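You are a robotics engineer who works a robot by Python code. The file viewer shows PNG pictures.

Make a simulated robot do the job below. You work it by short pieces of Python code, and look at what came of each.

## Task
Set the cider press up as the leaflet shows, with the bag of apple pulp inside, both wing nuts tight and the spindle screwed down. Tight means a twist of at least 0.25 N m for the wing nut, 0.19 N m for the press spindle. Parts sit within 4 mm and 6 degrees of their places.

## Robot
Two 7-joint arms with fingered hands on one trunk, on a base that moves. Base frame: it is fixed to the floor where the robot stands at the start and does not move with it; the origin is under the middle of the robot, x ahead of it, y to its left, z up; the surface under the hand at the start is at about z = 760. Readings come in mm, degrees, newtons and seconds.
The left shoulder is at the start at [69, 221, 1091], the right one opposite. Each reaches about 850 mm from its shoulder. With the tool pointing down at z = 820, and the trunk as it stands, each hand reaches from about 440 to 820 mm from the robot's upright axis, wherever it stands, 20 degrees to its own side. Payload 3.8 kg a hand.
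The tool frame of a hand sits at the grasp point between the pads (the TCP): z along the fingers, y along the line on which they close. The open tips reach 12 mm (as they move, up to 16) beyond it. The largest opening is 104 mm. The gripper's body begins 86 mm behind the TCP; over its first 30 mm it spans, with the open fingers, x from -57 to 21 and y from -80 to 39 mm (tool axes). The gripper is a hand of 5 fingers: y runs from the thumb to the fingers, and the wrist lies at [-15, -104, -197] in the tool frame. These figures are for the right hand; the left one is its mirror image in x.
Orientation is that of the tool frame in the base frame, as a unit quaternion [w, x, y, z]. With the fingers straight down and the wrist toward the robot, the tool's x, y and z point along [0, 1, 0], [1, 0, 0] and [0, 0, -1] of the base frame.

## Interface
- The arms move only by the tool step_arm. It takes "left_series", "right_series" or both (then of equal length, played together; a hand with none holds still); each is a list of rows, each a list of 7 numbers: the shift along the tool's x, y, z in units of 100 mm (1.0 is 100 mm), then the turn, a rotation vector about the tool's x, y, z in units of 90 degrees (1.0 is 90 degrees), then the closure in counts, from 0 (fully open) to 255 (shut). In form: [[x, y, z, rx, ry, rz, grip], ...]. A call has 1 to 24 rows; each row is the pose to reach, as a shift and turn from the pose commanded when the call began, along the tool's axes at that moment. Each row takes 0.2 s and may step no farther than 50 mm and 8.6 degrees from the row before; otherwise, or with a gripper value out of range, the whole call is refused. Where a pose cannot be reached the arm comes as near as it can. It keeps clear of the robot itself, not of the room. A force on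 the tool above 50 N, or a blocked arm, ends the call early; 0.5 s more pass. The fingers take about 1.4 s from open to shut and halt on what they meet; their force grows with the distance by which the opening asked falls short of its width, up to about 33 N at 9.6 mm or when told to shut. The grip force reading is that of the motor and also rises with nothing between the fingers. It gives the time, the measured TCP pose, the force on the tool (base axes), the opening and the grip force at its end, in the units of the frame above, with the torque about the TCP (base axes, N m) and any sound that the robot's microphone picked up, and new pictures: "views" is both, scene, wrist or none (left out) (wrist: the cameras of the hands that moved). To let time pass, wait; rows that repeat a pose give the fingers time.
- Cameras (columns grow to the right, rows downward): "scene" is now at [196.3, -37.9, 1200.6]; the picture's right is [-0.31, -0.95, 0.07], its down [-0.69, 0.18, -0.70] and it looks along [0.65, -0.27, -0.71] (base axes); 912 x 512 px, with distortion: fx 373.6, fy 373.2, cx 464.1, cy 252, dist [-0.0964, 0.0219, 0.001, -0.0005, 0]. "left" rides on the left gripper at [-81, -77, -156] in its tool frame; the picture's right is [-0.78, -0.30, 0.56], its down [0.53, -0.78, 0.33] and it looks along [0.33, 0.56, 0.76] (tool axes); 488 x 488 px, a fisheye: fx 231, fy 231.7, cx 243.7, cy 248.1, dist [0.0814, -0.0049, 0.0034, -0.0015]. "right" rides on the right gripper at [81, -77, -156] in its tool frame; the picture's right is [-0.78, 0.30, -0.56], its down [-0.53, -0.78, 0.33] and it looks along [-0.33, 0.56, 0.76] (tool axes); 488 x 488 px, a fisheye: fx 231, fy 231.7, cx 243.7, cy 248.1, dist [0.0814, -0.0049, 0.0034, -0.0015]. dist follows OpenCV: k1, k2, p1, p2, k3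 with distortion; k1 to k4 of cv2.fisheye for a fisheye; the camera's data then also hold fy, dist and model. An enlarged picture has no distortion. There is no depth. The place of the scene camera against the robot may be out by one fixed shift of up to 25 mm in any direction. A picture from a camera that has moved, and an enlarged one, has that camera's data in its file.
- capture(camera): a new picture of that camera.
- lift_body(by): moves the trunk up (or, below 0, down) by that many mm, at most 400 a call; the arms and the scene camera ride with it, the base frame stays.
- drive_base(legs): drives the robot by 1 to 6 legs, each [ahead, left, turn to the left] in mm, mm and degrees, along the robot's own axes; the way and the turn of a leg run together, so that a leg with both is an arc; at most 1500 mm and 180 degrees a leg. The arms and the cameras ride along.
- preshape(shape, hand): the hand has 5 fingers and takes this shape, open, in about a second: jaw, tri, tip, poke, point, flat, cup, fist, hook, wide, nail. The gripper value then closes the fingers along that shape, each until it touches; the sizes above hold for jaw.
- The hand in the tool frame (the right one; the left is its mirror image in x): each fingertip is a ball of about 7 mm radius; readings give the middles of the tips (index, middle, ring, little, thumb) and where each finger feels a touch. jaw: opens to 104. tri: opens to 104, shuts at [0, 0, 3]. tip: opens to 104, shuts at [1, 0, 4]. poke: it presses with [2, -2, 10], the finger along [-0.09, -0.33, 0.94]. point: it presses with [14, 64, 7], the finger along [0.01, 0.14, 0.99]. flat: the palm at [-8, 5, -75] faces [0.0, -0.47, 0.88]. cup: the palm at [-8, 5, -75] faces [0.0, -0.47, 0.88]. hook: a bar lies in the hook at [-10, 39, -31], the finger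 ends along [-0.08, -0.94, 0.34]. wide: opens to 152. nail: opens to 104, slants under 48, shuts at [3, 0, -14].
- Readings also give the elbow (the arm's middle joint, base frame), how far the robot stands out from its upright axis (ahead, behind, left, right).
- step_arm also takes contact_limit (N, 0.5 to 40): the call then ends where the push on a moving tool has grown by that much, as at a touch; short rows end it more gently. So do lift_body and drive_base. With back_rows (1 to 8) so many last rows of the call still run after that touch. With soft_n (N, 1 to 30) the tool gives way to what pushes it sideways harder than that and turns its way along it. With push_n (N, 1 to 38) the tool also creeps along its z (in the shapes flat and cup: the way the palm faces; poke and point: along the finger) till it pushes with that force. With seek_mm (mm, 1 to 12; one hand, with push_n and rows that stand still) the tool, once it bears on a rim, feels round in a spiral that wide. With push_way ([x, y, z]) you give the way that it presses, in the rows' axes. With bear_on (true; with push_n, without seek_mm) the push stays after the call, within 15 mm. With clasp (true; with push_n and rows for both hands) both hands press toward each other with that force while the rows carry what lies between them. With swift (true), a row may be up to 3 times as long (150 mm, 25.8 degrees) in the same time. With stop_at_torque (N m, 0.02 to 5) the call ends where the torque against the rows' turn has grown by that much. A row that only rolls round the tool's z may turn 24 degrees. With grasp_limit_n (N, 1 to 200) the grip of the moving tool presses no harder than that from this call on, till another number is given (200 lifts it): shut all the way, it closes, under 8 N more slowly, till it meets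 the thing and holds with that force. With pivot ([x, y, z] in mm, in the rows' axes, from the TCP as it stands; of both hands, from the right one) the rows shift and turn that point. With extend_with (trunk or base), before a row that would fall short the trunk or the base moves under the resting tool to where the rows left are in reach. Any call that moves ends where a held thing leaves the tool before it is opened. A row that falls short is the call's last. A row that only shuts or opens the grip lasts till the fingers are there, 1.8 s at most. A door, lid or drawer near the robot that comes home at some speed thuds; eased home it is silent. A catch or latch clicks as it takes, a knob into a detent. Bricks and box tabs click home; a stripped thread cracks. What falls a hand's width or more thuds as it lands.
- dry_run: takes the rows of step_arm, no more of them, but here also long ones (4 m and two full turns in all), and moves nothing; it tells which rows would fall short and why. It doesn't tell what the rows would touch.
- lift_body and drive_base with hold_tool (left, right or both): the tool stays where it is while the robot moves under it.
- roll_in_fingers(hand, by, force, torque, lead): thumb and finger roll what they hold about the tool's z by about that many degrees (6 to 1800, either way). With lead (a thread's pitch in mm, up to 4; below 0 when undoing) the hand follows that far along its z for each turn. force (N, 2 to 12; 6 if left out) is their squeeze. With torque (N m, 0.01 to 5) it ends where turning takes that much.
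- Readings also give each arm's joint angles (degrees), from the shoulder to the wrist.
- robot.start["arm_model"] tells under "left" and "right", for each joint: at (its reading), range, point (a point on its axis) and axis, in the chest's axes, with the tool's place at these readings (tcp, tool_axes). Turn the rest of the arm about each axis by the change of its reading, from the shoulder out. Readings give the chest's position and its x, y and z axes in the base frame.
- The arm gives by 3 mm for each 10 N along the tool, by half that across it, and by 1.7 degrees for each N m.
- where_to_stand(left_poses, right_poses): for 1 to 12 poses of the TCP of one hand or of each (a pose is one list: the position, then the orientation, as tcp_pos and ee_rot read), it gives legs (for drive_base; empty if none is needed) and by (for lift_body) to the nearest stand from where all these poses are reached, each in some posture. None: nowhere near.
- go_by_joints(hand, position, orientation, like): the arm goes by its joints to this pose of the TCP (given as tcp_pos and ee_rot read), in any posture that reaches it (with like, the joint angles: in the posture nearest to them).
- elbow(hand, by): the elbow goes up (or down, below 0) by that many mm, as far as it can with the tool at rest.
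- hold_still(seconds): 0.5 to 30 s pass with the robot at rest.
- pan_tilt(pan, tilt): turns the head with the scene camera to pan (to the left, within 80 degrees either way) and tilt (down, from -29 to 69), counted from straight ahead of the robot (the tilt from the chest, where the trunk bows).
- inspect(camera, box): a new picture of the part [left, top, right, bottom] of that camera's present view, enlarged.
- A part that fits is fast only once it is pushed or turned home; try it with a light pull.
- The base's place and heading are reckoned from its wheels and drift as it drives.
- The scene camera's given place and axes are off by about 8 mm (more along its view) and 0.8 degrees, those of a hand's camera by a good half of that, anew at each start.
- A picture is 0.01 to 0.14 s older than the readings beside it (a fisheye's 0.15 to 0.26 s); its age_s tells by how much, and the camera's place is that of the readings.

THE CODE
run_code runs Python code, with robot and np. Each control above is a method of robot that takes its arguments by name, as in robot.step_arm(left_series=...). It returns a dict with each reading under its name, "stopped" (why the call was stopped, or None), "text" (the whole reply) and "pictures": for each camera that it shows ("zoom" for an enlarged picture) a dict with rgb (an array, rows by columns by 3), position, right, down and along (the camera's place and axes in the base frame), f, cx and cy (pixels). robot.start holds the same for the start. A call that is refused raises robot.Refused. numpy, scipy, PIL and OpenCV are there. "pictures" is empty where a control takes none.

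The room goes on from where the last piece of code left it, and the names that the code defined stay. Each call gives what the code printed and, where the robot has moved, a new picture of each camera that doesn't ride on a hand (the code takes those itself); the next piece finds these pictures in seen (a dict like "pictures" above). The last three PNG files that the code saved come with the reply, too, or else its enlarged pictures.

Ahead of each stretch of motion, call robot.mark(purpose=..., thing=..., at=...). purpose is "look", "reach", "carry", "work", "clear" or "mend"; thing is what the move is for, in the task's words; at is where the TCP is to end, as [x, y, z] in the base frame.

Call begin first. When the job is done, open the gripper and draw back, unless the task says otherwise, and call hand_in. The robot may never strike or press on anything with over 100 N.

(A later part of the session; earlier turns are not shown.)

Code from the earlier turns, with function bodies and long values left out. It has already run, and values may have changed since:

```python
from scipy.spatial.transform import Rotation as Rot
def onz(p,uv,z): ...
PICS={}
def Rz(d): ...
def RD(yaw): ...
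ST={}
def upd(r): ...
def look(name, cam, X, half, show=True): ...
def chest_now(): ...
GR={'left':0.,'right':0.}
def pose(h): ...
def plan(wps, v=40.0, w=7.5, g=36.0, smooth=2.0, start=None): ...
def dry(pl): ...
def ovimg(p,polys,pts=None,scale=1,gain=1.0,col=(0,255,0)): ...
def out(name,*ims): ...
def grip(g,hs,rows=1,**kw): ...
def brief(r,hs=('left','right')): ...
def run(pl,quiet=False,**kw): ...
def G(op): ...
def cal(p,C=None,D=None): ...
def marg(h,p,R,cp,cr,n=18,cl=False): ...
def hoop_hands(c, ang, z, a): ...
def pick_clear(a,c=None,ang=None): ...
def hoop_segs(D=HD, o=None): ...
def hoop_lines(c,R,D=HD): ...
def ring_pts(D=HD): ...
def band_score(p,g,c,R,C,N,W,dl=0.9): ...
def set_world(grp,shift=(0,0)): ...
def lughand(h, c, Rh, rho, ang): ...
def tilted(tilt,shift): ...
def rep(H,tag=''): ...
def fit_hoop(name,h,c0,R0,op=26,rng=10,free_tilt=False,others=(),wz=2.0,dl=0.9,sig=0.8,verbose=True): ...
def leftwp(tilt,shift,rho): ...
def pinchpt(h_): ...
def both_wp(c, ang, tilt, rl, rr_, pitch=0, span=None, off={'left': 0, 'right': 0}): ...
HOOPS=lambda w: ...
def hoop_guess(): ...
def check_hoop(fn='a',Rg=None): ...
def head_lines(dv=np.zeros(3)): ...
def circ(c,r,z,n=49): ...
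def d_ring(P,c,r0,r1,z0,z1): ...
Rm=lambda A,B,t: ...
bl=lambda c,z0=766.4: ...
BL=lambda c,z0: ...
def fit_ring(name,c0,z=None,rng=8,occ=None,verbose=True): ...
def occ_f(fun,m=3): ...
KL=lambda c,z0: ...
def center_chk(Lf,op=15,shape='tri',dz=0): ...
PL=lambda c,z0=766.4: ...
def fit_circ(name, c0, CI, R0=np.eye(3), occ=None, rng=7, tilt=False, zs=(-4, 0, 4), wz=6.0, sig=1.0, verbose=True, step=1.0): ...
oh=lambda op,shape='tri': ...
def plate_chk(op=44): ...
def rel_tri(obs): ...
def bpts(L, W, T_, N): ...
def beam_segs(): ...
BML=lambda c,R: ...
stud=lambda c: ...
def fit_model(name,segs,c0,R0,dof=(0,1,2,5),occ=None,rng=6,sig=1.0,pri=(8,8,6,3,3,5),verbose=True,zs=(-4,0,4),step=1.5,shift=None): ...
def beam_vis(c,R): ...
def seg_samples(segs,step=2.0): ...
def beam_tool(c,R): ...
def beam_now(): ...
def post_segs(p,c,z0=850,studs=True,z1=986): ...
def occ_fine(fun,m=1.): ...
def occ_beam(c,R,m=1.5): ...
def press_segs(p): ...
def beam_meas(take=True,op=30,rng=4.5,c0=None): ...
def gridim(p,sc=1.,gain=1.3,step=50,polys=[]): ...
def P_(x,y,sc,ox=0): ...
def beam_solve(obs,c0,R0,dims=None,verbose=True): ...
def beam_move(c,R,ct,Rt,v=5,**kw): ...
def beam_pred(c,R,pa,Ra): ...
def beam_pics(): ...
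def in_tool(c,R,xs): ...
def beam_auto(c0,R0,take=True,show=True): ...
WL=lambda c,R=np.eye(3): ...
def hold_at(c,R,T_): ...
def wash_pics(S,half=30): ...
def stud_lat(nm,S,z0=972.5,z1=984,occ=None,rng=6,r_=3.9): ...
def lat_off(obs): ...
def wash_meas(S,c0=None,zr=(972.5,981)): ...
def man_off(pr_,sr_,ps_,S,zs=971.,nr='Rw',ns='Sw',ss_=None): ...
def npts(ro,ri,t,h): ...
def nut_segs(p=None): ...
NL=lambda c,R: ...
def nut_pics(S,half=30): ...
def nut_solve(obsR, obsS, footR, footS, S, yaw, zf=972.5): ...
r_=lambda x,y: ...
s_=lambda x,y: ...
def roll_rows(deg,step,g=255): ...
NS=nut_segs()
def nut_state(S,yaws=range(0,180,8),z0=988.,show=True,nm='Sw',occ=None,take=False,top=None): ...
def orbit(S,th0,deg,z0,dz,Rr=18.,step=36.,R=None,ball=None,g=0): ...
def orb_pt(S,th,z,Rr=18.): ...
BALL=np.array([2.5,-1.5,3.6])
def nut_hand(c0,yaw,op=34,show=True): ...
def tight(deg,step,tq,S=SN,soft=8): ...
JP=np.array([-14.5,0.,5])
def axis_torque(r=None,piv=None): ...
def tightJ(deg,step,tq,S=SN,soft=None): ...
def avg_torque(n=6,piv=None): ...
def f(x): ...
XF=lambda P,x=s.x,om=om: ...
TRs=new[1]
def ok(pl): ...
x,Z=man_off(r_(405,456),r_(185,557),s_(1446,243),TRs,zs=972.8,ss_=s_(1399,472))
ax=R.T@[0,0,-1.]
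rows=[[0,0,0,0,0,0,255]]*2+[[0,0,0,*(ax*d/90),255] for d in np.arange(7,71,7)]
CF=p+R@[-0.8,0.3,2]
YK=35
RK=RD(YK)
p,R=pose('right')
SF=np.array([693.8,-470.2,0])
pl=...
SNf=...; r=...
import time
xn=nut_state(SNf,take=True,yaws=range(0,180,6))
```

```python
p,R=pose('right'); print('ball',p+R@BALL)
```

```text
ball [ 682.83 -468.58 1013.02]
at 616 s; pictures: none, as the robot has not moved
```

```python
p,R=pose('right');b=p+R@BALL
pc=cal(PICS['Sw']);q=onz(pc,P_(905,205,1.6),b[2]+0.5);print('ball in scene',np.round(q,1),'reading',np.round(b,1),'diff',np.round(b-q,1))
print('stud in hand frame by that',np.round(SNf+(b-q),1))
SF=np.array([694.3,-469.7,0])
TH=185
z0=987.3+3.5
robot.mark(purpose='reach',thing='far wing nut',at=[float(x) for x in orb_pt(SF,TH,z0,17.5)])
pl=plan([{'right':(orb_pt(SF,TH,1004,18),RK,0)},{'right':(orb_pt(SF,TH,z0,17.5),RK,0)}],v=8,smooth=1)
if ok(pl): r=run(pl,contact_limit=4)
time.sleep(0.3);xn=nut_state(SNf,take=True,yaws=range(0,180,6))
```

```text
ball in scene [ 689.4 -455.8 1013.5] reading [ 682.8 -468.6 1013. ] diff [ -6.6 -12.7  -0.5]
stud in hand frame by that [ 690.7 -474.3  989.8]
5 rows; every row is in reach
right fingertips at the last pose, as now bent (base frame): [[682.0, -469.0, 989.0], [682.0, -482.0, 1039.0], [688.0, -498.0, 1044.0], [694.0, -508.0, 1049.0], [673.0, -466.0, 1033.0]]
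t=617.2 stopped=None
 right: [ 680.2 -472.7  993.5] yaw 35.1 z[-0. -0. -1.] F[1.4, -0.6, 0.1] T[0.03, -0.01, 0.04] open 0.2 gf 0.0 q[-16  64  25  78  85 -59 -35] elb[ 272 -549 1202]
nut [ -0.12  -0.44 988.3   94.45] score 0.32
at 617 s; pictures: scene, a.png
```

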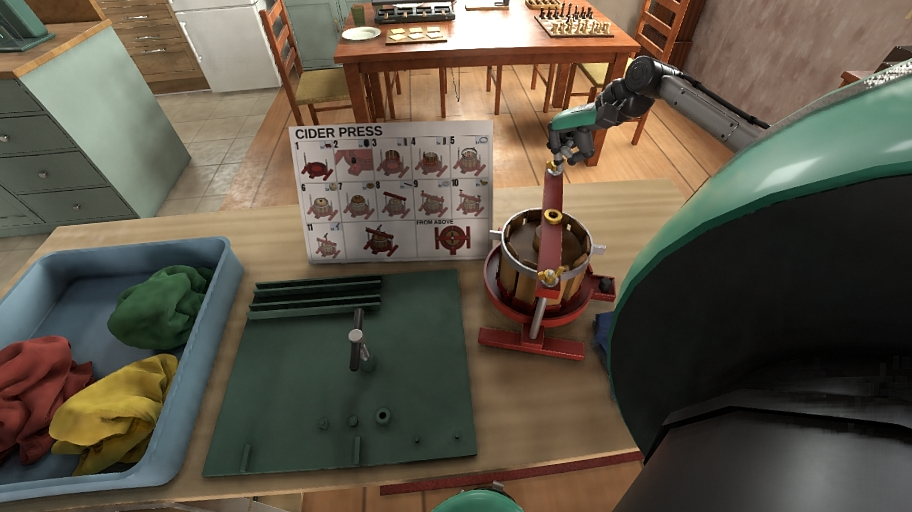

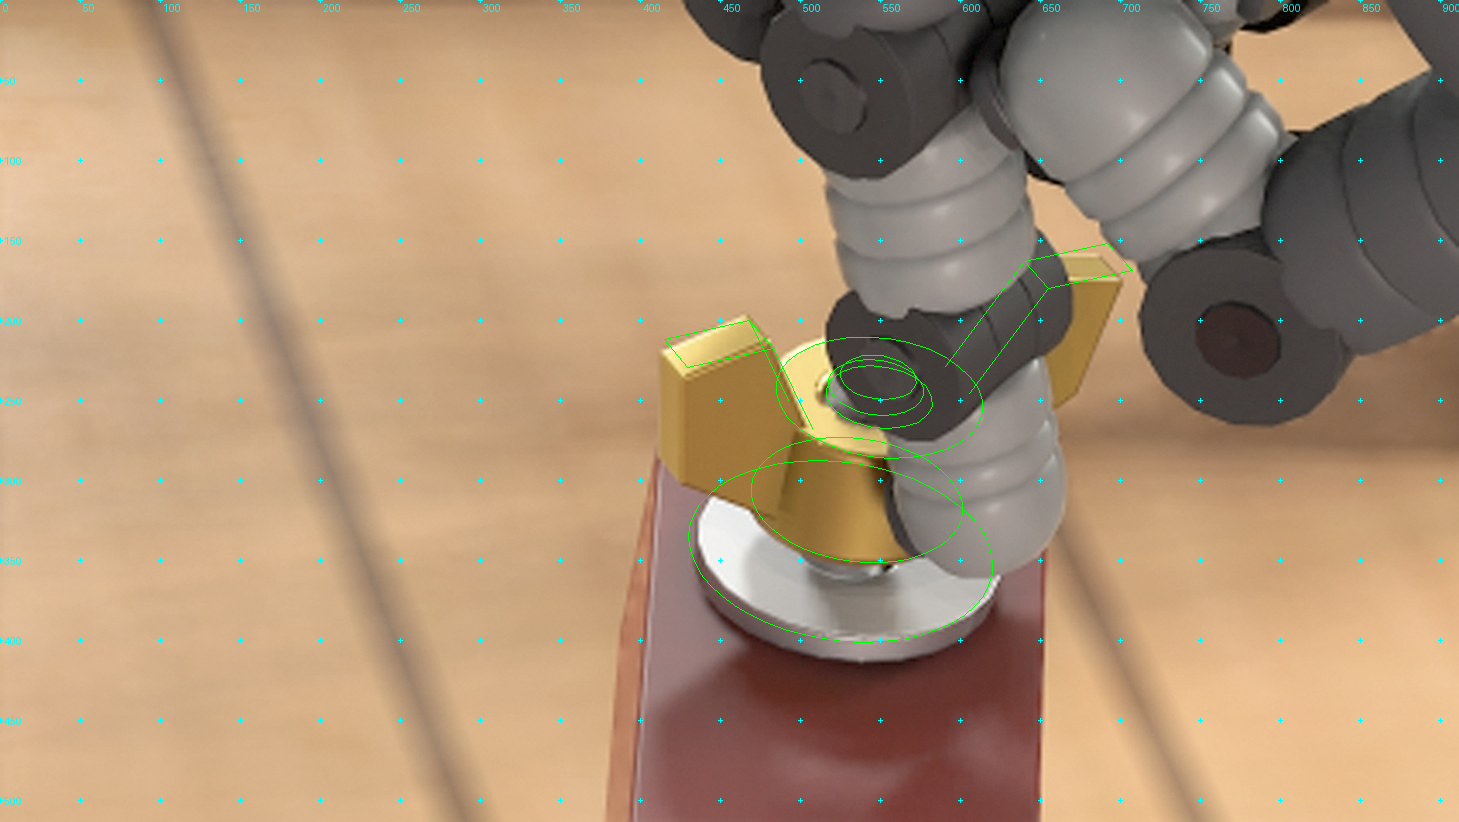

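```python
print(ST['right_fingertips'])
p,R=pose('right');b=p+R@BALL
pc=cal(PICS['Sw'])
for z in (989,990,991,992): 
    q=onz(pc,P_(980,492,1.6),z);print(z,'ball in scene',np.round(q,1),'rel stud',np.round(q-SNf,1)[:2],'reading',np.round(b,1),'rel SF',np.round(b-SF,1)[:2])
print(pc['position'])
# distance from ball size
d=np.linalg.norm(q-pc['position']);print(d, 7*pc['f']/d*1.6)
```

```text
[[2.1, 1.0, 3.3], [-8.9, -3.1, -47.2], [-24.9, -7.1, -56.5], [-37.1, -8.8, -62.1], [5.5, -3.3, -41.1]]
989 ball in scene [ 681.6 -464.1  989. ] rel stud [-15.6  -2.6] reading [ 677.5 -471.5  989.9] rel SF [-16.8  -1.8]
990 ball in scene [ 680.4 -463.3  990. ] rel stud [-16.8  -1.8] reading [ 677.5 -471.5  989.9] rel SF [-16.8  -1.8]
991 ball in scene [ 679.2 -462.6  991. ] rel stud [-18.1  -1. ] reading [ 677.5 -471.5  989.9] rel SF [-16.8  -1.8]
992 ball in scene [ 677.9 -461.8  992. ] rel stud [-19.3  -0.3] reading [ 677.5 -471.5  989.9] rel SF [-16.8  -1.8]
[ 160.81 -139.69 1413.38]
740.7719526539188 79.29803469144514
at 617 s; pictures: none, as the robot has not moved
```

```python
robot.mark(purpose='work',thing='far wing nut',at=[float(x) for x in orb_pt(SF,TH-780,z0-2.4,17.5)])
pl={'right':orbit(SF,TH,780,z0,-2.4,Rr=17.5)}
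if ok(pl): r=run(pl);TH-=780;z0-=2.4
time.sleep(0.3);xn=nut_state(SNf,take=True,yaws=range(0,180,6));print(TH%360,ST['right_fingertips'][0])
```

```text
22 rows; every row is in reach
right fingertips at the last pose, as now bent (base frame): [[686.0, -455.0, 989.0], [689.0, -466.0, 1039.0], [695.0, -482.0, 1048.0], [700.0, -493.0, 1054.0], [680.0, -454.0, 1033.0]]
t=622.1 stopped=None
 right: [ 686.1 -456.9  992.7] yaw 35.1 z[ 0.  0. -1.] F[-2.3, -1.6, 0.5] T[-0.03, -0.03, -0.01] open 0.2 gf 0.1 q[-17  69  20  78  89 -54 -33] elb[ 281 -554 1218]
 {'right_touch': [[0.2, 5.7, -2.4], None, None, None, None]}
nut [ -0.37  -0.8  986.31 155.13] score 0.32
125 [3.8, -1.6, 2.7]
at 622 s; pictures: scene, a.png
```

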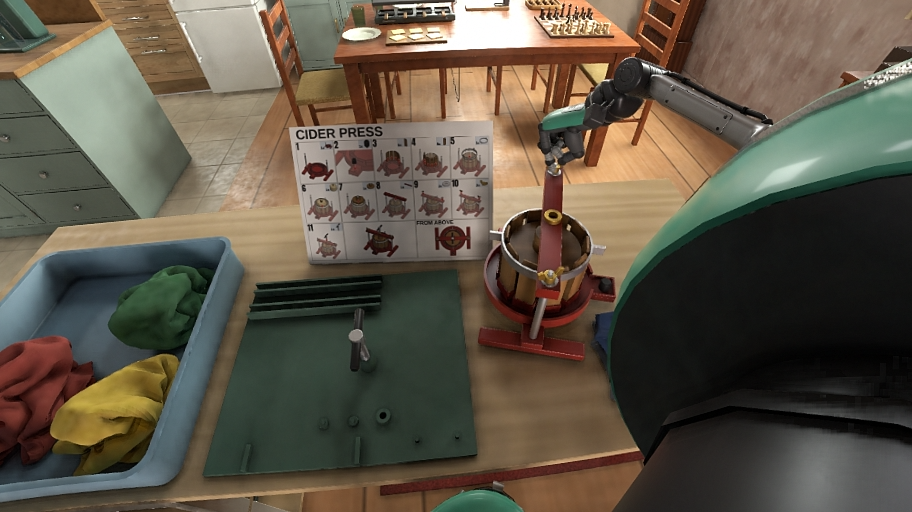

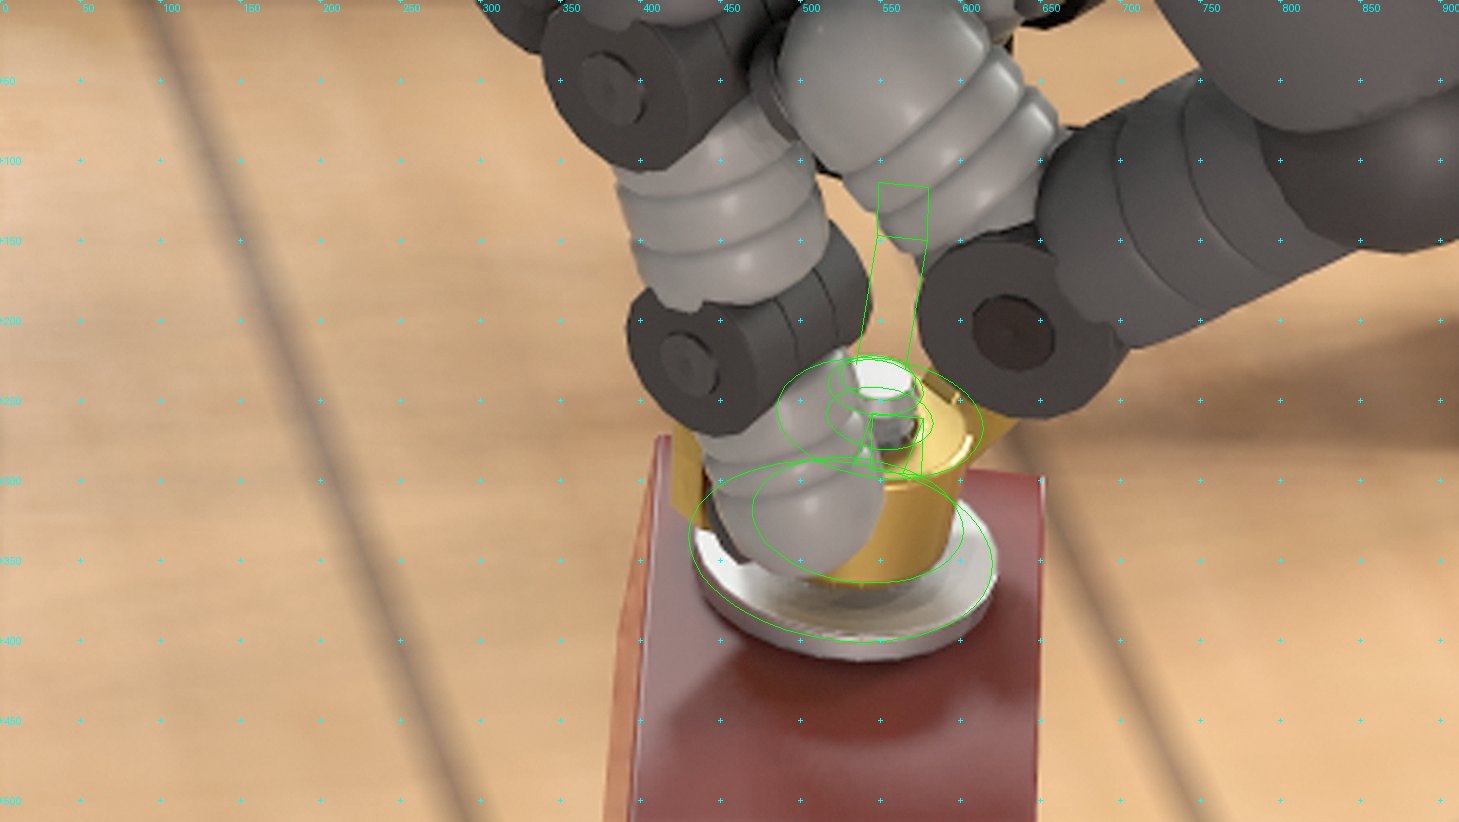

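```python
robot.mark(purpose='work',thing='far wing nut',at=[float(x) for x in orb_pt(SF,TH-396,z0-1.6,17.5)])
pl={'right':orbit(SF,TH,396,z0,-1.6,Rr=17.5)}
r=run(pl);TH-=396;z0-=1.6
if not r['stopped']:
    robot.mark(purpose='work',thing='far wing nut',at=[float(x) for x in orb_pt(SF,TH-312,z0-0.8,17.5)])
    pl={'right':orbit(SF,TH,312,z0,-0.8,Rr=17.5,step=24)}
    r=run(pl,contact_limit=5)
p,R=pose('right');b=p+R@BALL;print('finger at',np.degrees(np.arctan2(*(b-SF)[1::-1]))%360,'planned end',(TH-312)%360,ST['right_fingertips'][0]);print(r['text'][:400])
time.sleep(0.3);xn=nut_state(SNf,take=True,yaws=range(0,180,6))
```

```text
t=624.8 stopped=None
 right: [ 696.6 -453.8  991.2] yaw 35.0 z[-0. -0. -1.] F[-2.6, 0.0, -1.0] T[0.0, -0.01, -0.02] open 0.2 gf 0.0 q[-13  73  12  75  94 -51 -33] elb[ 292 -552 1232]
 {'right_touch': [[-1.6, 3.0, 0.5], None, None, None, None]}
t=629.1 stopped=None
 right: [ 683.7 -461.7  990.3] yaw 34.8 z[-0. -0. -1.] F[-2.4, -2.3, 2.3] T[0.0, 0.0, 0.0] open 0.2 gf 0.2 q[-22  73  19  78  95 -50 -33] elb[ 281 -558 1237]
 {'right_touch': [[1.7, 8.5, -2.8], None, None, None, None]}
finger at 145.2847217385891 planned end 137 [2.3, -1.0, 2.1]
time_s: 629.1
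left_tcp_pos: [153.3, 485.3, 1150.3]
left_ee_rot: [-0.003, 0.38, 0.925, -0.002]
left_force: [-0.4, -0.7, 0.8]
left_ft_torque: [-0.01, -0.03, 0.0]
left_opening: 22.3
left_grip_force: 0.0
left_shape: tip
left_fingertips: [[0.2, 17.6, 4.4], [8.9, -4.3, -46.8], [24.8, -7.7, -55.5], [36.6, -9.5, -62.4], [0.7, -18.8, 2.8]]
left_joint angles: [45.0, 115.9, -50.4, 120.6, 82.0, -47.2, 38.5]
l
nut [ -0.06  -0.21 984.02 159.3 ] score 0.33
at 629 s; pictures: scene, a.png
```

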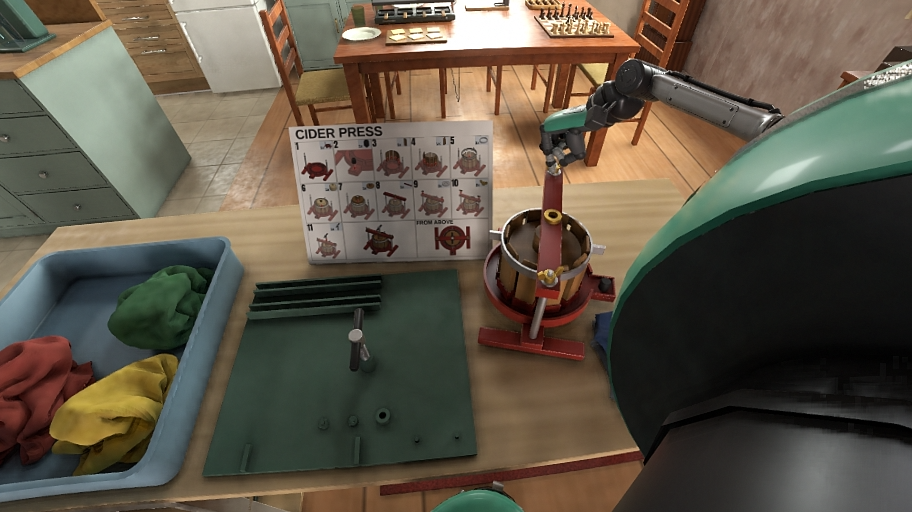

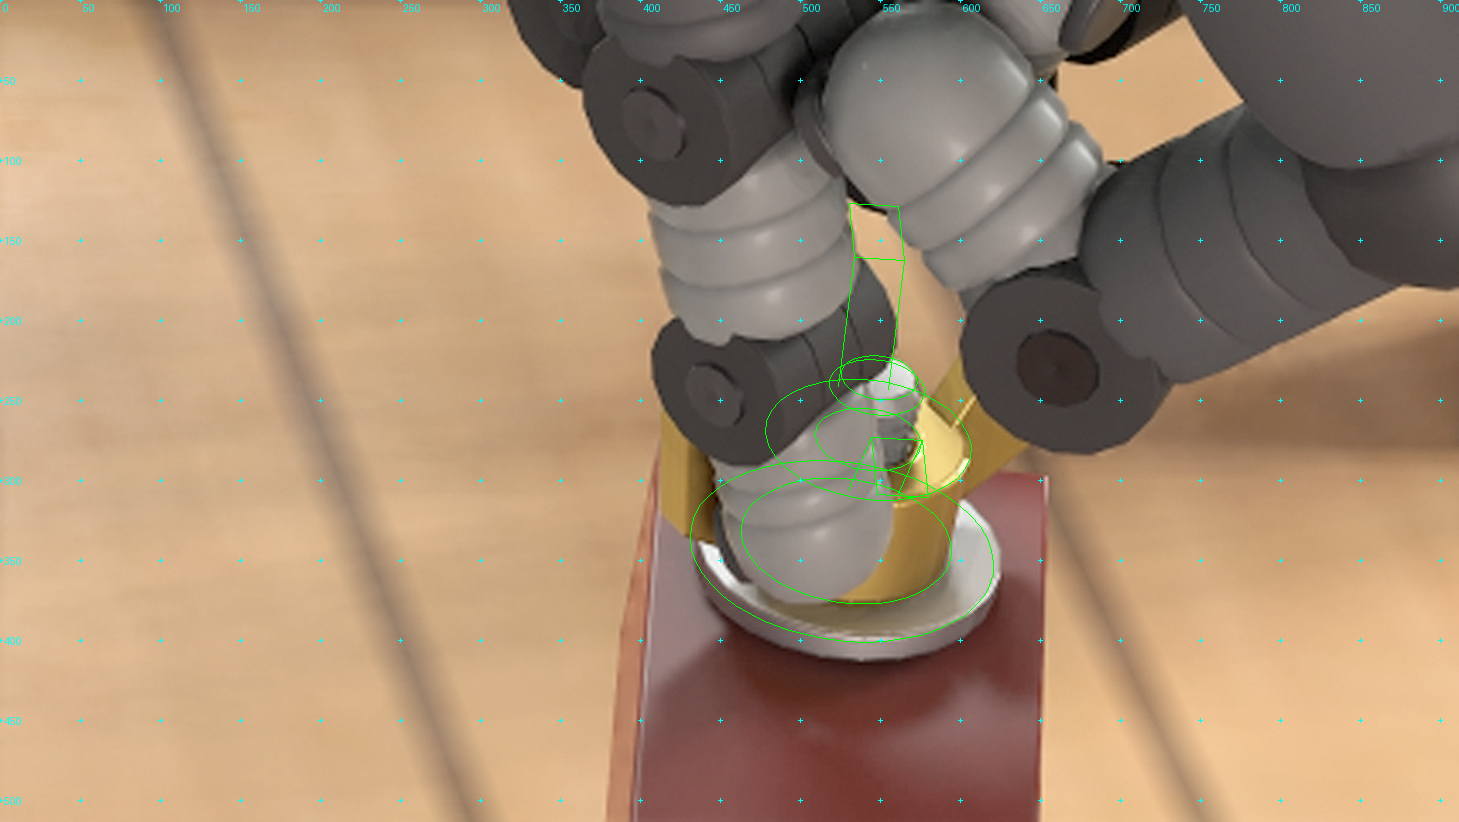

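```python
TH-=312;z0-=0.8
robot.mark(purpose='work',thing='far wing nut',at=[float(x) for x in orb_pt(SF,TH-192,z0-0.4,17.5)])
p,R=pose('right');b=p+R@BALL;th=np.degrees(np.arctan2(*(b-SF)[1::-1]))%360
pl={'right':orbit(SF,th,198,z0,-0.4,Rr=17.5,step=18)}
r=run(pl,contact_limit=4)
p,R=pose('right');b=p+R@BALL;print('finger at',np.degrees(np.arctan2(*(b-SF)[1::-1]))%360,'from',th,ST['right_fingertips'][0])
time.sleep(0.3);xn=nut_state(SNf,take=True,yaws=range(0,180,6))
```

```text
t=632.2 stopped=stopped in row 10 (right hand): the force on the tool changed by as much as was asked; the commanded pose now lies on the row's line, as far along as the tool got
 right: [ 715.5 -469.9  987.5] yaw 35.1 z[ 0.  0. -1.] F[-0.1, -2.1, -0.4] T[0.03, 0.0, 0.02] open 0.2 gf 0.0 q[  1  73   0  66  97 -52 -39] elb[ 312 -538 1230]
 {'right_touch': [[8.9, 1.4, -5.1], None, None, None, None]}
finger at 3.039286029542791 from 145.2847217385891 [2.9, -1.8, 2.0]
nut [  0.23   0.36 983.67  30.51] score 0.43
at 632 s; pictures: scene, a.png
```

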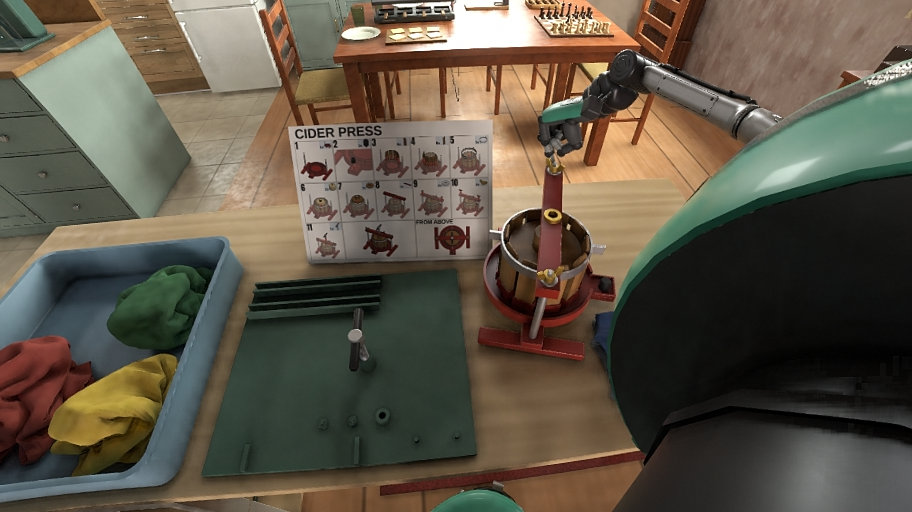

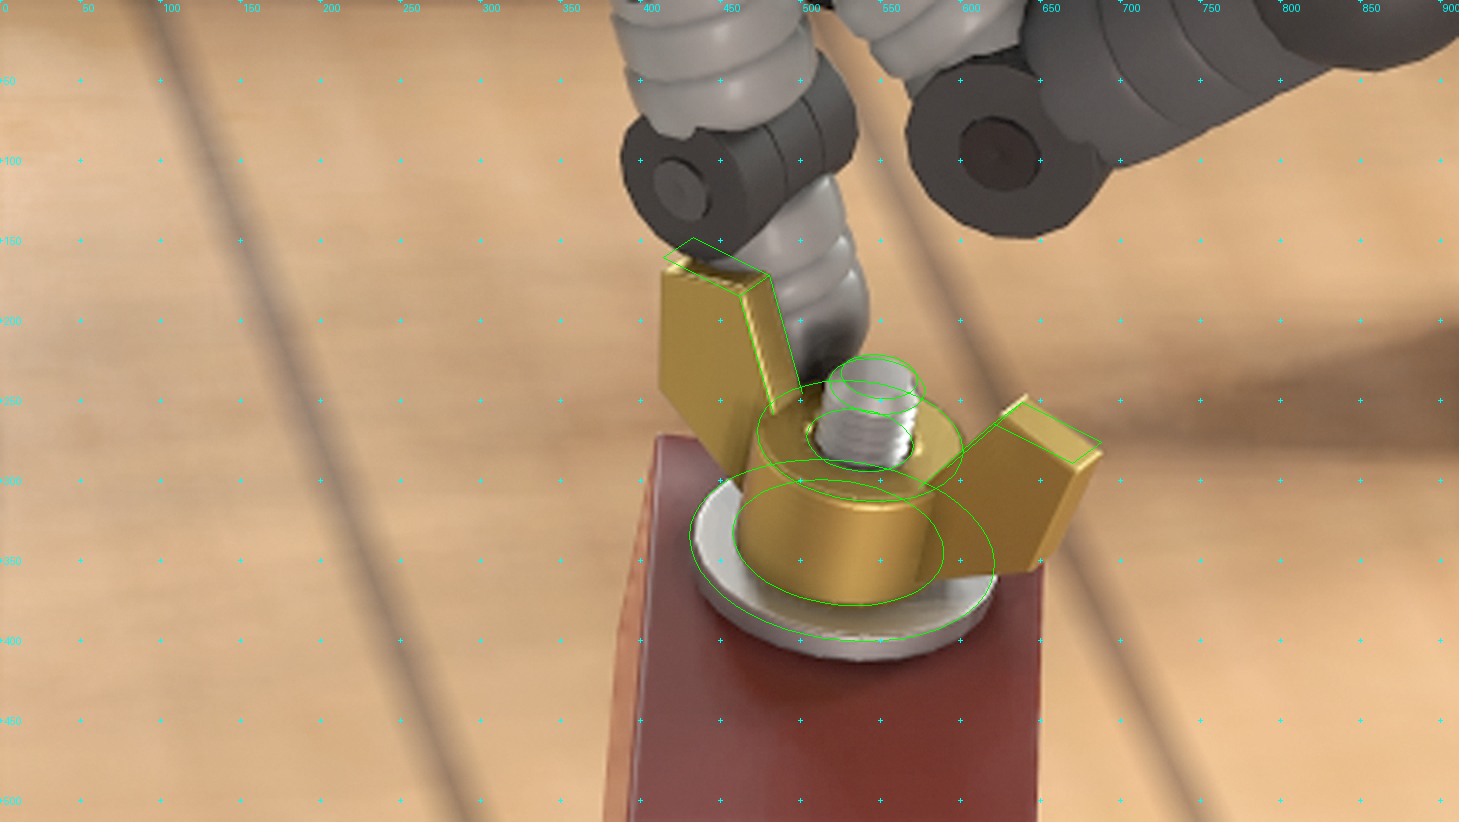

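```python
cp,cr=chest_now()
cn0=np.array([694.3,-469.7,982.8])
for y in list(range(-200,141,10)):
    print(y,round(marg('right',hold_at(cn0,RD(y),[-14.5,0,5.2]),RD(y),cp,cr),0),end=' | ')
print(JP)
```

```text
-200 -1 | -190 -1 | -180 -1 | -170 -1 | -160 -1 | -150 -1 | -140 -1 | -130 -1 | -120 32.0 | -110 31.0 | -100 27.0 | -90 28.0 | -80 28.0 | -70 33.0 | -60 38.0 | -50 44.0 | -40 51.0 | -30 53.0 | -20 51.0 | -10 52.0 | 0 52.0 | 10 50.0 | 20 53.0 | 30 50.0 | 40 54.0 | 50 53.0 | 60 47.0 | 70 41.0 | 80 34.0 | 90 27.0 | 100 -1 | 110 -1 | 120 -1 | 130 -1 | 140 -1 | [-14.5   0.    5. ]
at 632 s; pictures: none, as the robot has not moved
```

```python
p,R=pose('right')
YJ=92
tgt=hold_at(cn0,RD(YJ),[-14.5,0,5.2])+[0,0,24]
robot.mark(purpose='reach',thing='far wing nut',at=[float(x) for x in tgt])
pl=plan([{'right':(p+[0,-2,10],R,0)},{'right':(p+[-4,0,32],RD(45),0)}],v=14,smooth=1)
if ok(pl): r=run(pl)
r=upd(robot.preshape(shape='jaw',hand='right'));GR['right']=0.
pl=plan([{'right':(tgt,RD(YJ),G(38))}],v=14,smooth=1)
if ok(pl): r=run(pl)
cn,Rn=nut_hand(cn0,30.5,38)
```

```text
4 rows; every row is in reach
right fingertips at the last pose, as now bent (base frame): [[709.0, -468.0, 1017.0], [717.0, -478.0, 1066.0], [725.0, -492.0, 1075.0], [732.0, -502.0, 1081.0], [706.0, -467.0, 1060.0]]
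t=633.4 stopped=None
 right: [ 712.1 -469.  1020.8] yaw 45.3 z[ 0.01  0.   -1.  ] F[-0.8, -0.4, -0.2] T[-0.03, 0.0, 0.0] open 0.2 gf 0.1 q[  7  73   0  63 100 -62 -51] elb[ 318 -538 1238]
8 rows; every row is in reach
right fingertips at the last pose, as now bent (base frame): [[674.0, -415.0, 1007.0], [689.0, -414.0, 1007.0], [706.0, -414.0, 1010.0], [721.0, -417.0, 1027.0], [682.0, -528.0, 1009.0]]
t=636.6 stopped=None
 right: [ 679.7 -470.1 1011.8] yaw 91.9 z[-0.  0. -1.] F[0.2, -0.3, -0.8] T[-0.03, -0.03, -0.03] open 41.8 gf 4.9 q[  48   60  -19   30   88  -99 -104] elb[ 386 -467 1239]
Rb fit [ 1.    0.53  0.25 -0.21] -> [ 695.3 -469.2  983.1] score 0.34 [55]
in tool [-15.6   0.3  28.7] wing heading 30.3
at 637 s; pictures: scene, a.png
```

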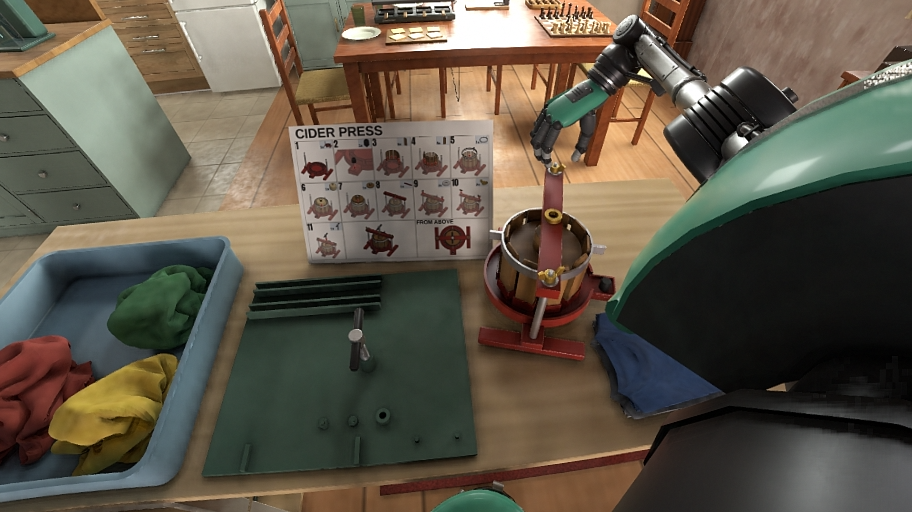

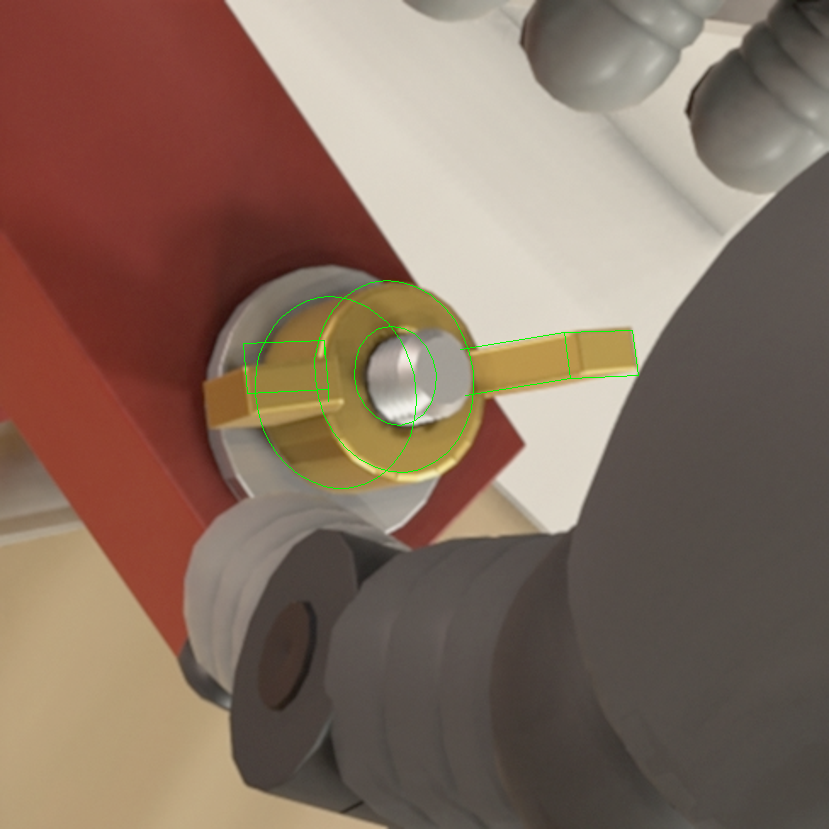

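```python
print([ (j['range']) for j in robot.start['arm_model']['right']['joints']] if 'joints' in robot.start['arm_model']['right'] else robot.start['arm_model']['right'])
print([np.round(s,1).tolist() for s in NS if len(s)<8])
for y in (98,102,106,110,115,120):
    pl=plan([{'right':(hold_at(cn,RD(y),[-14.5,0,5.2]),RD(y),G(34))}],v=10,smooth=1)
    print(y,dry(pl)['text'][:0])
```

```text
{'at': [60.34, 126.62, -28.81, 134.12, 109.43, -56.35, 25.08], 'range': [[-66.0, 170.0], [-23.0, 147.0], [-147.0, 147.0], [2.0, 144.0], [-164.0, 164.0], [-115.0, 115.0], [-172.0, 172.0]], 'point': [[39.7, -152.0, 0.2], [39.7, -221.0, 0.2], [-5.7, -291.3, 26.1], [-88.9, -463.9, 103.3], [11.8, -449.8, 142.7], [215.5, -371.2, 188.2], [256.9, -371.2, 152.0]], 'axis': [[0.0, -1.0, 0.0001], [-0.4946, -0.0001, -0.8691], [-0.5184, -0.8026, 0.2951], [-0.3729, 0.5227, 0.7666], [0.9133, 0.3525, 0.2039], [0.2783, -0.9059, 0.3192], [0.7535, -0.0001, -0.6574]], 'slides': [False, False, False, False, False, False, False], 'tcp': [358.3, -356.2, 16.7], 'tool_axes': [[0.0003, 1.0, 0.0002], [0.9785, -0.0003, 0.2061], [0.2061, 0.0001, -0.9785]]}
[[[21.0, -2.1, 9.3], [13.0, -2.1, 9.3]], [[13.0, -2.1, 9.3], [13.0, 2.1, 9.3]], [[13.0, 2.1, 9.3], [21.0, 2.1, 9.3]], [[21.0, 2.1, 9.3], [21.0, -2.1, 9.3]], [[13.0, 2.1, 9.3], [7.5, 2.1, 0.0]], [[13.0, -2.1, 9.3], [7.5, -2.1, 0.0]], [[-21.0, -2.1, 9.3], [-13.0, -2.1, 9.3]], [[-13.0, -2.1, 9.3], [-13.0, 2.1, 9.3]], [[-13.0, 2.1, 9.3], [-21.0, 2.1, 9.3]], [[-21.0, 2.1, 9.3], [-21.0, -2.1, 9.3]], [[-13.0, 2.1, 9.3], [-7.5, 2.1, 0.0]], [[-13.0, -2.1, 9.3], [-7.5, -2.1, 0.0]]]
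4 rows; right hand would fall short: row 3, 4 (row 3: the arm is stretched; short by 4.0 mm and 1.0 degrees; the last pose is in reach with the trunk moved by -50.0 mm; with extend_with the robot looks for a place from which the rows are in reach)
right fingertips at the last pose, as now bent (base frame): [[672.0, -445.0, 984.0], [688.0, -442.0, 984.0], [704.0, -441.0, 988.0], [720.0, -437.0, 999.0], [685.0, -498.0, 985.0]]
98 
4 rows; right hand would fall short: row 3, 4 (row 3: the arm is stretched; short by 9.0 mm and 3.0 degrees; the last pose is in reach with the trunk moved by -50.0 mm; with extend_with the robot looks for a place from which the rows are in reach)
right fingertips at the last pose, as now bent (base frame): [[670.0, -447.0, 984.0], [687.0, -443.0, 984.0], [702.0, -440.0, 988.0], [718.0, -435.0, 999.0], [687.0, -499.0, 985.0]]
102 
4 rows; right hand would fall short: row 2, 3, 4 (row 2: the arm is stretched; short by 4.0 mm and 2.0 degrees; the last pose is in reach with the trunk moved by -100.0 mm; with extend_with the robot looks for a place from which the rows are in reach)
right fingertips at the last pose, as now bent (base frame): [[669.0, -449.0, 984.0], [685.0, -443.0, 984.0], [700.0, -440.0, 988.0], [715.0, -434.0, 999.0], [689.0, -499.0, 985.0]]
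106 
4 rows; right hand would fall short: row 2, 3, 4 (row 2: the arm is stretched; short by 5.0 mm and 4.0 degrees; the last pose is in reach with the trunk moved by -100.0 mm; with extend_with the robot looks for a place from which the rows are in reach)
right fingertips at the last pose, as now bent (base frame): [[667.0, -451.0, 984.0], [683.0, -444.0, 984.0], [698.0, -440.0, 988.0], [713.0, -432.0, 999.0], [691.0, -500.0, 985.0]]
110 
5 rows; right hand would fall short: row 2, 3, 4, 5 (row 2: the arm is stretched; short by 4.0 mm and 3.0 degrees; the last pose is in reach with the trunk moved by -150.0 mm; with extend_with the robot looks for a place from which the rows are in reach)
right fingertips at the last pose, as now bent (base frame): [[666.0, -453.0, 984.0], [681.0, -445.0, 984.0], [696.0, -440.0, 988.0], [710.0, -431.0, 999.0], [694.0, -500.0, 985.0]]
115 
5 rows; right hand would fall short: row 2, 3, 4, 5 (row 2: the arm is stretched; short by 5.0 mm and 5.0 degrees; the last pose is in reach with the trunk moved by -150.0 mm; with extend_with the robot looks for a place from which the rows are in reach)
right fingertips at the last pose, as now bent (base frame): [[665.0, -456.0, 984.0], [679.0, -447.0, 984.0], [693.0, -440.0, 988.0], [706.0, -430.0, 999.0], [697.0, -500.0, 985.0]]
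120
at 637 s; pictures: scene
```

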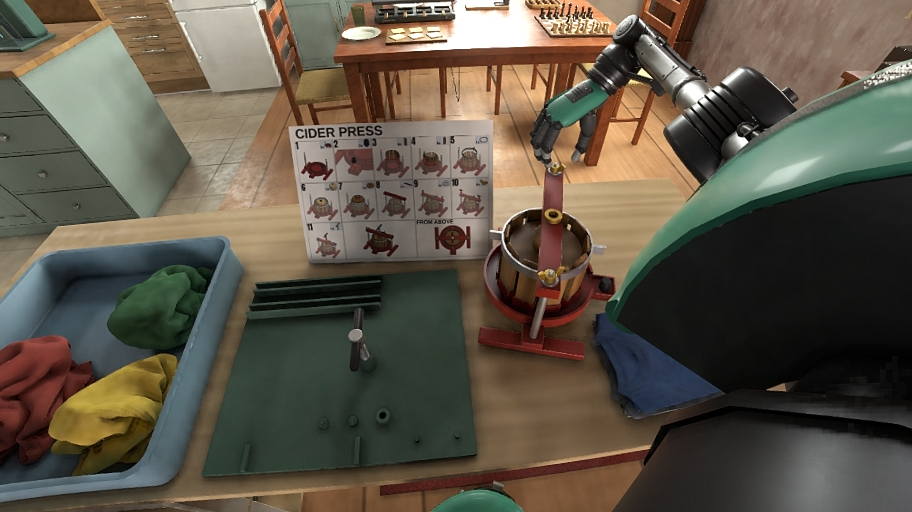

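```python
def lean(R,deg,heading):
    h=np.radians(heading);ax=np.array([-np.sin(h),np.cos(h),0])
    return Rot.from_rotvec(np.radians(deg)*ax).as_matrix()@R
cn,Rn=fit_model('Rb',NS,cn+[-0.5,-0.7,0],Rz(34),occ=oh(38),rng=1,step=.5,zs=(0,),pri=(8,8,1.5,3,3,5));p,R=pose('right');print(np.round((cn-p)@R,1),np.degrees(np.arctan2(Rn[1,0],Rn[0,0])))
out('a',ovimg(cal(PICS['Rb']),NL(cn,Rn),gain=1.4,scale=1.7))
for y,t in ((110,5),(112,7),(115,8),(118,9)):
    Rt=lean(RD(y),t,158);pt=hold_at(cn,Rt,[-14.5,0,5.2])
    print(y,t,np.round(Rt[:,2],2),marg('right',pt,Rt,cp,cr));dry(plan([{'right':(pt,Rt,G(34))}],v=10,smooth=1))
```

```text
Rb fit [ 0.52  0.71  0.03 -3.7 ] -> [ 695.3 -469.2  983.1] score 0.35 [52]
[-15.6   0.3  28.7] 30.300298017597132
110 5 [ 0.08 -0.03 -1.  ] -1
4 rows; right hand would fall short: row 4 (row 4: the arm is stretched; short by 5.0 mm and 3.0 degrees; the last pose is in reach with the trunk moved by -50.0 mm; with extend_with the robot looks for a place from which the rows are in reach)
right fingertips at the last pose, as now bent (base frame): [[667.0, -451.0, 981.0], [683.0, -444.0, 982.0], [698.0, -440.0, 987.0], [711.0, -432.0, 1000.0], [691.0, -500.0, 985.0]]
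112 7 [ 0.11 -0.05 -0.99] 19.6502310890275
4 rows; every row is in reach
right fingertips at the last pose, as now bent (base frame): [[667.0, -452.0, 980.0], [682.0, -445.0, 981.0], [697.0, -439.0, 986.0], [710.0, -431.0, 999.0], [692.0, -500.0, 986.0]]
115 8 [ 0.13 -0.05 -0.99] 20.226884379355255
5 rows; every row is in reach
right fingertips at the last pose, as now bent (base frame): [[666.0, -454.0, 979.0], [681.0, -445.0, 980.0], [695.0, -439.0, 986.0], [707.0, -430.0, 999.0], [694.0, -500.0, 986.0]]
118 9 [ 0.15 -0.06 -0.99] 21.16213106483471
5 rows; every row is in reach
right fingertips at the last pose, as now bent (base frame): [[665.0, -455.0, 978.0], [680.0, -446.0, 980.0], [694.0, -439.0, 986.0], [705.0, -429.0, 999.0], [695.0, -500.0, 986.0]]
at 637 s; pictures: scene, a.png
```

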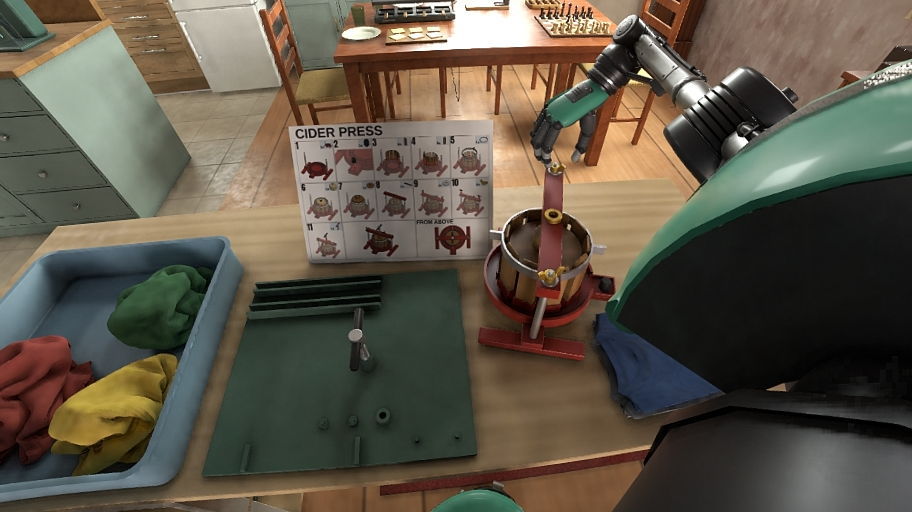

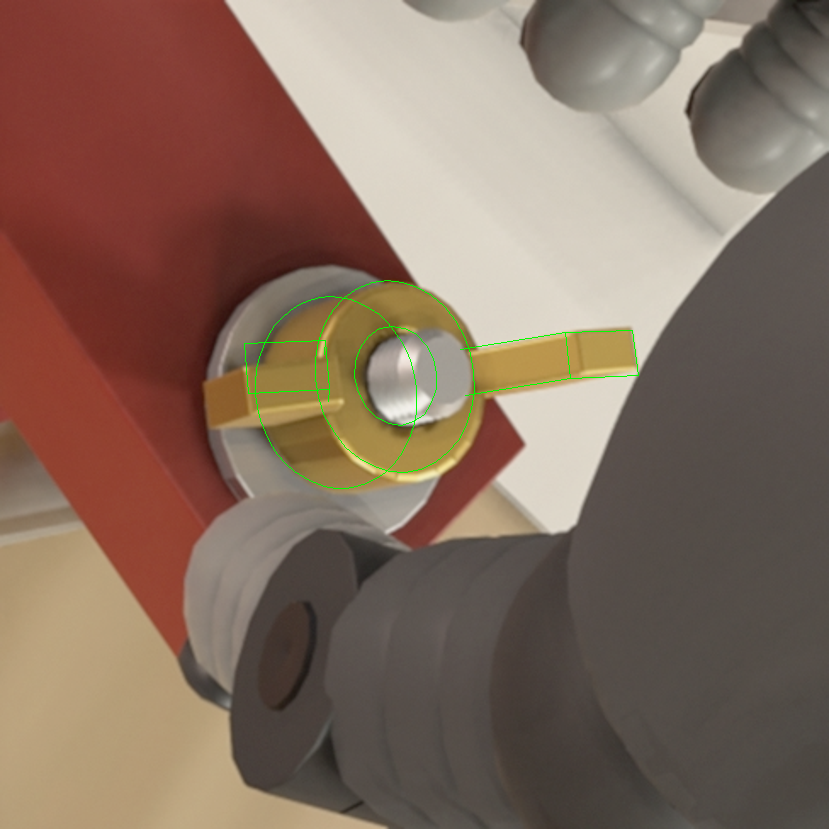

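```python
cnn=cn+[-0.2,-0.6,0]
Rt=lean(RD(113),7.5,158);pt=hold_at(cnn+[0,0,1.3],Rt,[-14.5,0,5.2])
robot.mark(purpose='reach',thing='far wing nut',at=[float(x) for x in pt])
pl=plan([{'right':(pt+[0,0,18],Rt,G(32))}],v=10,w=7,smooth=1)
if ok(pl): r=run(pl)
cn,Rn=nut_hand(cn,33,32)
```

```text
5 rows; every row is in reach
right fingertips at the last pose, as now bent (base frame): [[666.0, -453.0, 998.0], [682.0, -446.0, 1000.0], [696.0, -440.0, 1005.0], [709.0, -431.0, 1019.0], [692.0, -500.0, 1005.0]]
t=638.1 stopped=None
 right: [ 680.9 -475.2 1006. ] yaw 112.6 z[ 0.12 -0.05 -0.99] F[0.8, 0.3, 0.2] T[0.03, 0.02, 0.01] open 32.5 gf 0.1 q[  55   58  -25   26   81 -103 -126] elb[ 400 -453 1244]
Rb fit [ 1.39 -1.55 -0.21  0.26] -> [ 696.7 -470.7  982.9] score 0.39 [52]
in tool [-14.1   0.2  24.6] wing heading 33.3
at 638 s; pictures: scene, a.png
```

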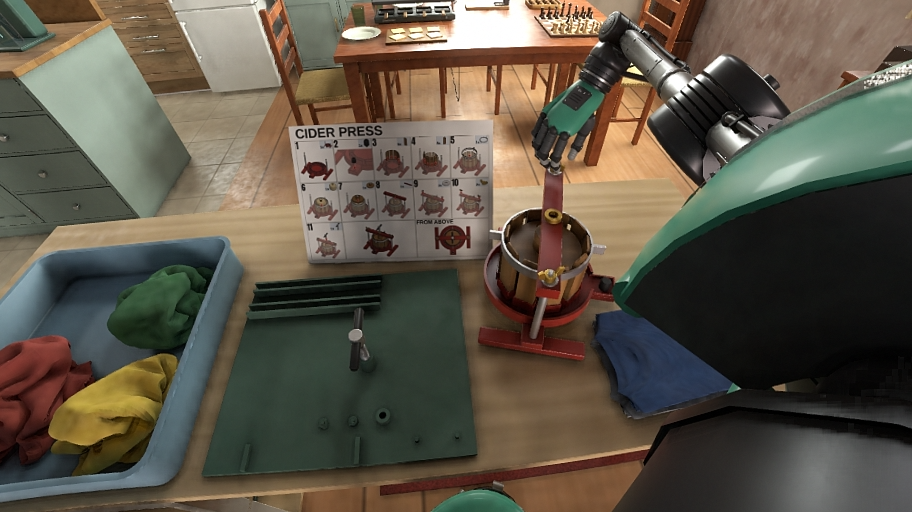

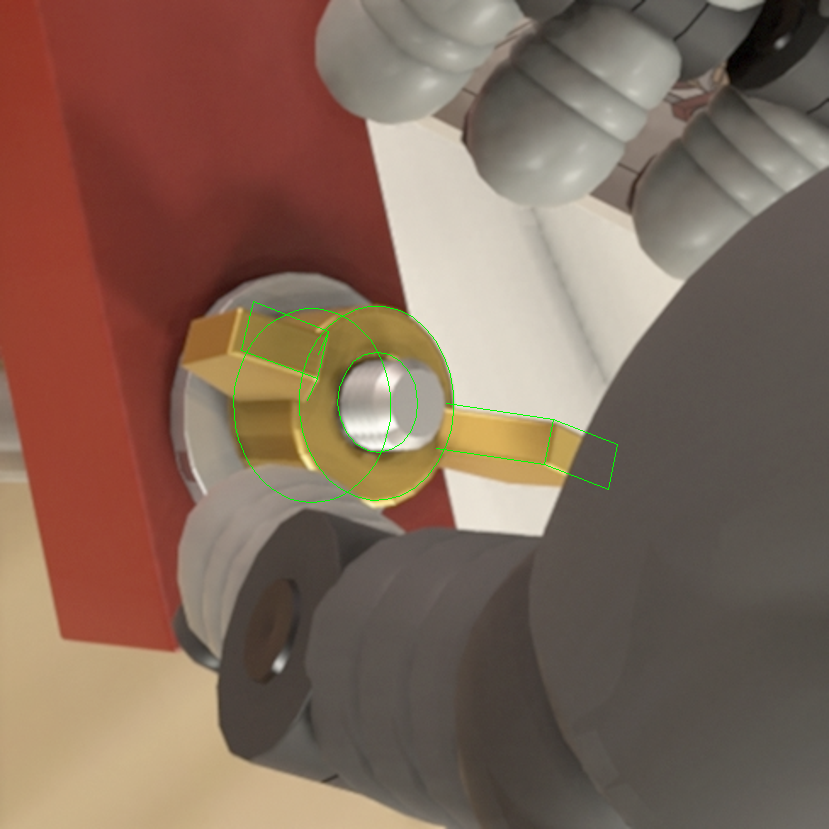

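```python
p,R=pose('right')
pt=hold_at(cn+[-0.2,-0.2,1.2],Rt,[-14.5,0,5.2])
pl=plan([{'right':(pt,Rt,G(32))}],v=8,smooth=1)
if ok(pl): r=run(pl,contact_limit=4)
print(ST['right_fingertips'],r.get('right_touch'))
time.sleep(0.3);a2=look('Rb2','right',cn,36,False);b=look('Sw','scene',SNf,55,False)
out('a',ovimg(a2,[],gain=1.5,scale=1.3),ovimg(b,[],gain=1.4,scale=1.2))
```

```text
4 rows; every row is in reach
right fingertips at the last pose, as now bent (base frame): [[669.0, -458.0, 981.0], [685.0, -450.0, 982.0], [699.0, -444.0, 988.0], [711.0, -435.0, 1001.0], [693.0, -499.0, 987.0]]
t=639.6 stopped=None
 right: [ 684.6 -476.6  987.6] yaw 112.6 z[ 0.12 -0.05 -0.99] F[-0.1, 0.3, 0.3] T[0.0, 0.01, 0.03] open 32.5 gf 0.0 q[  62   54  -28   14   76 -101 -133] elb[ 419 -432 1254]
[[5.8, 23.1, 3.7], [-10.9, 23.0, 4.0], [-26.4, 24.2, -0.3], [-43.5, 25.9, -11.7], [0.5, -24.9, 2.6]] None
at 640 s; pictures: scene, a.png
```

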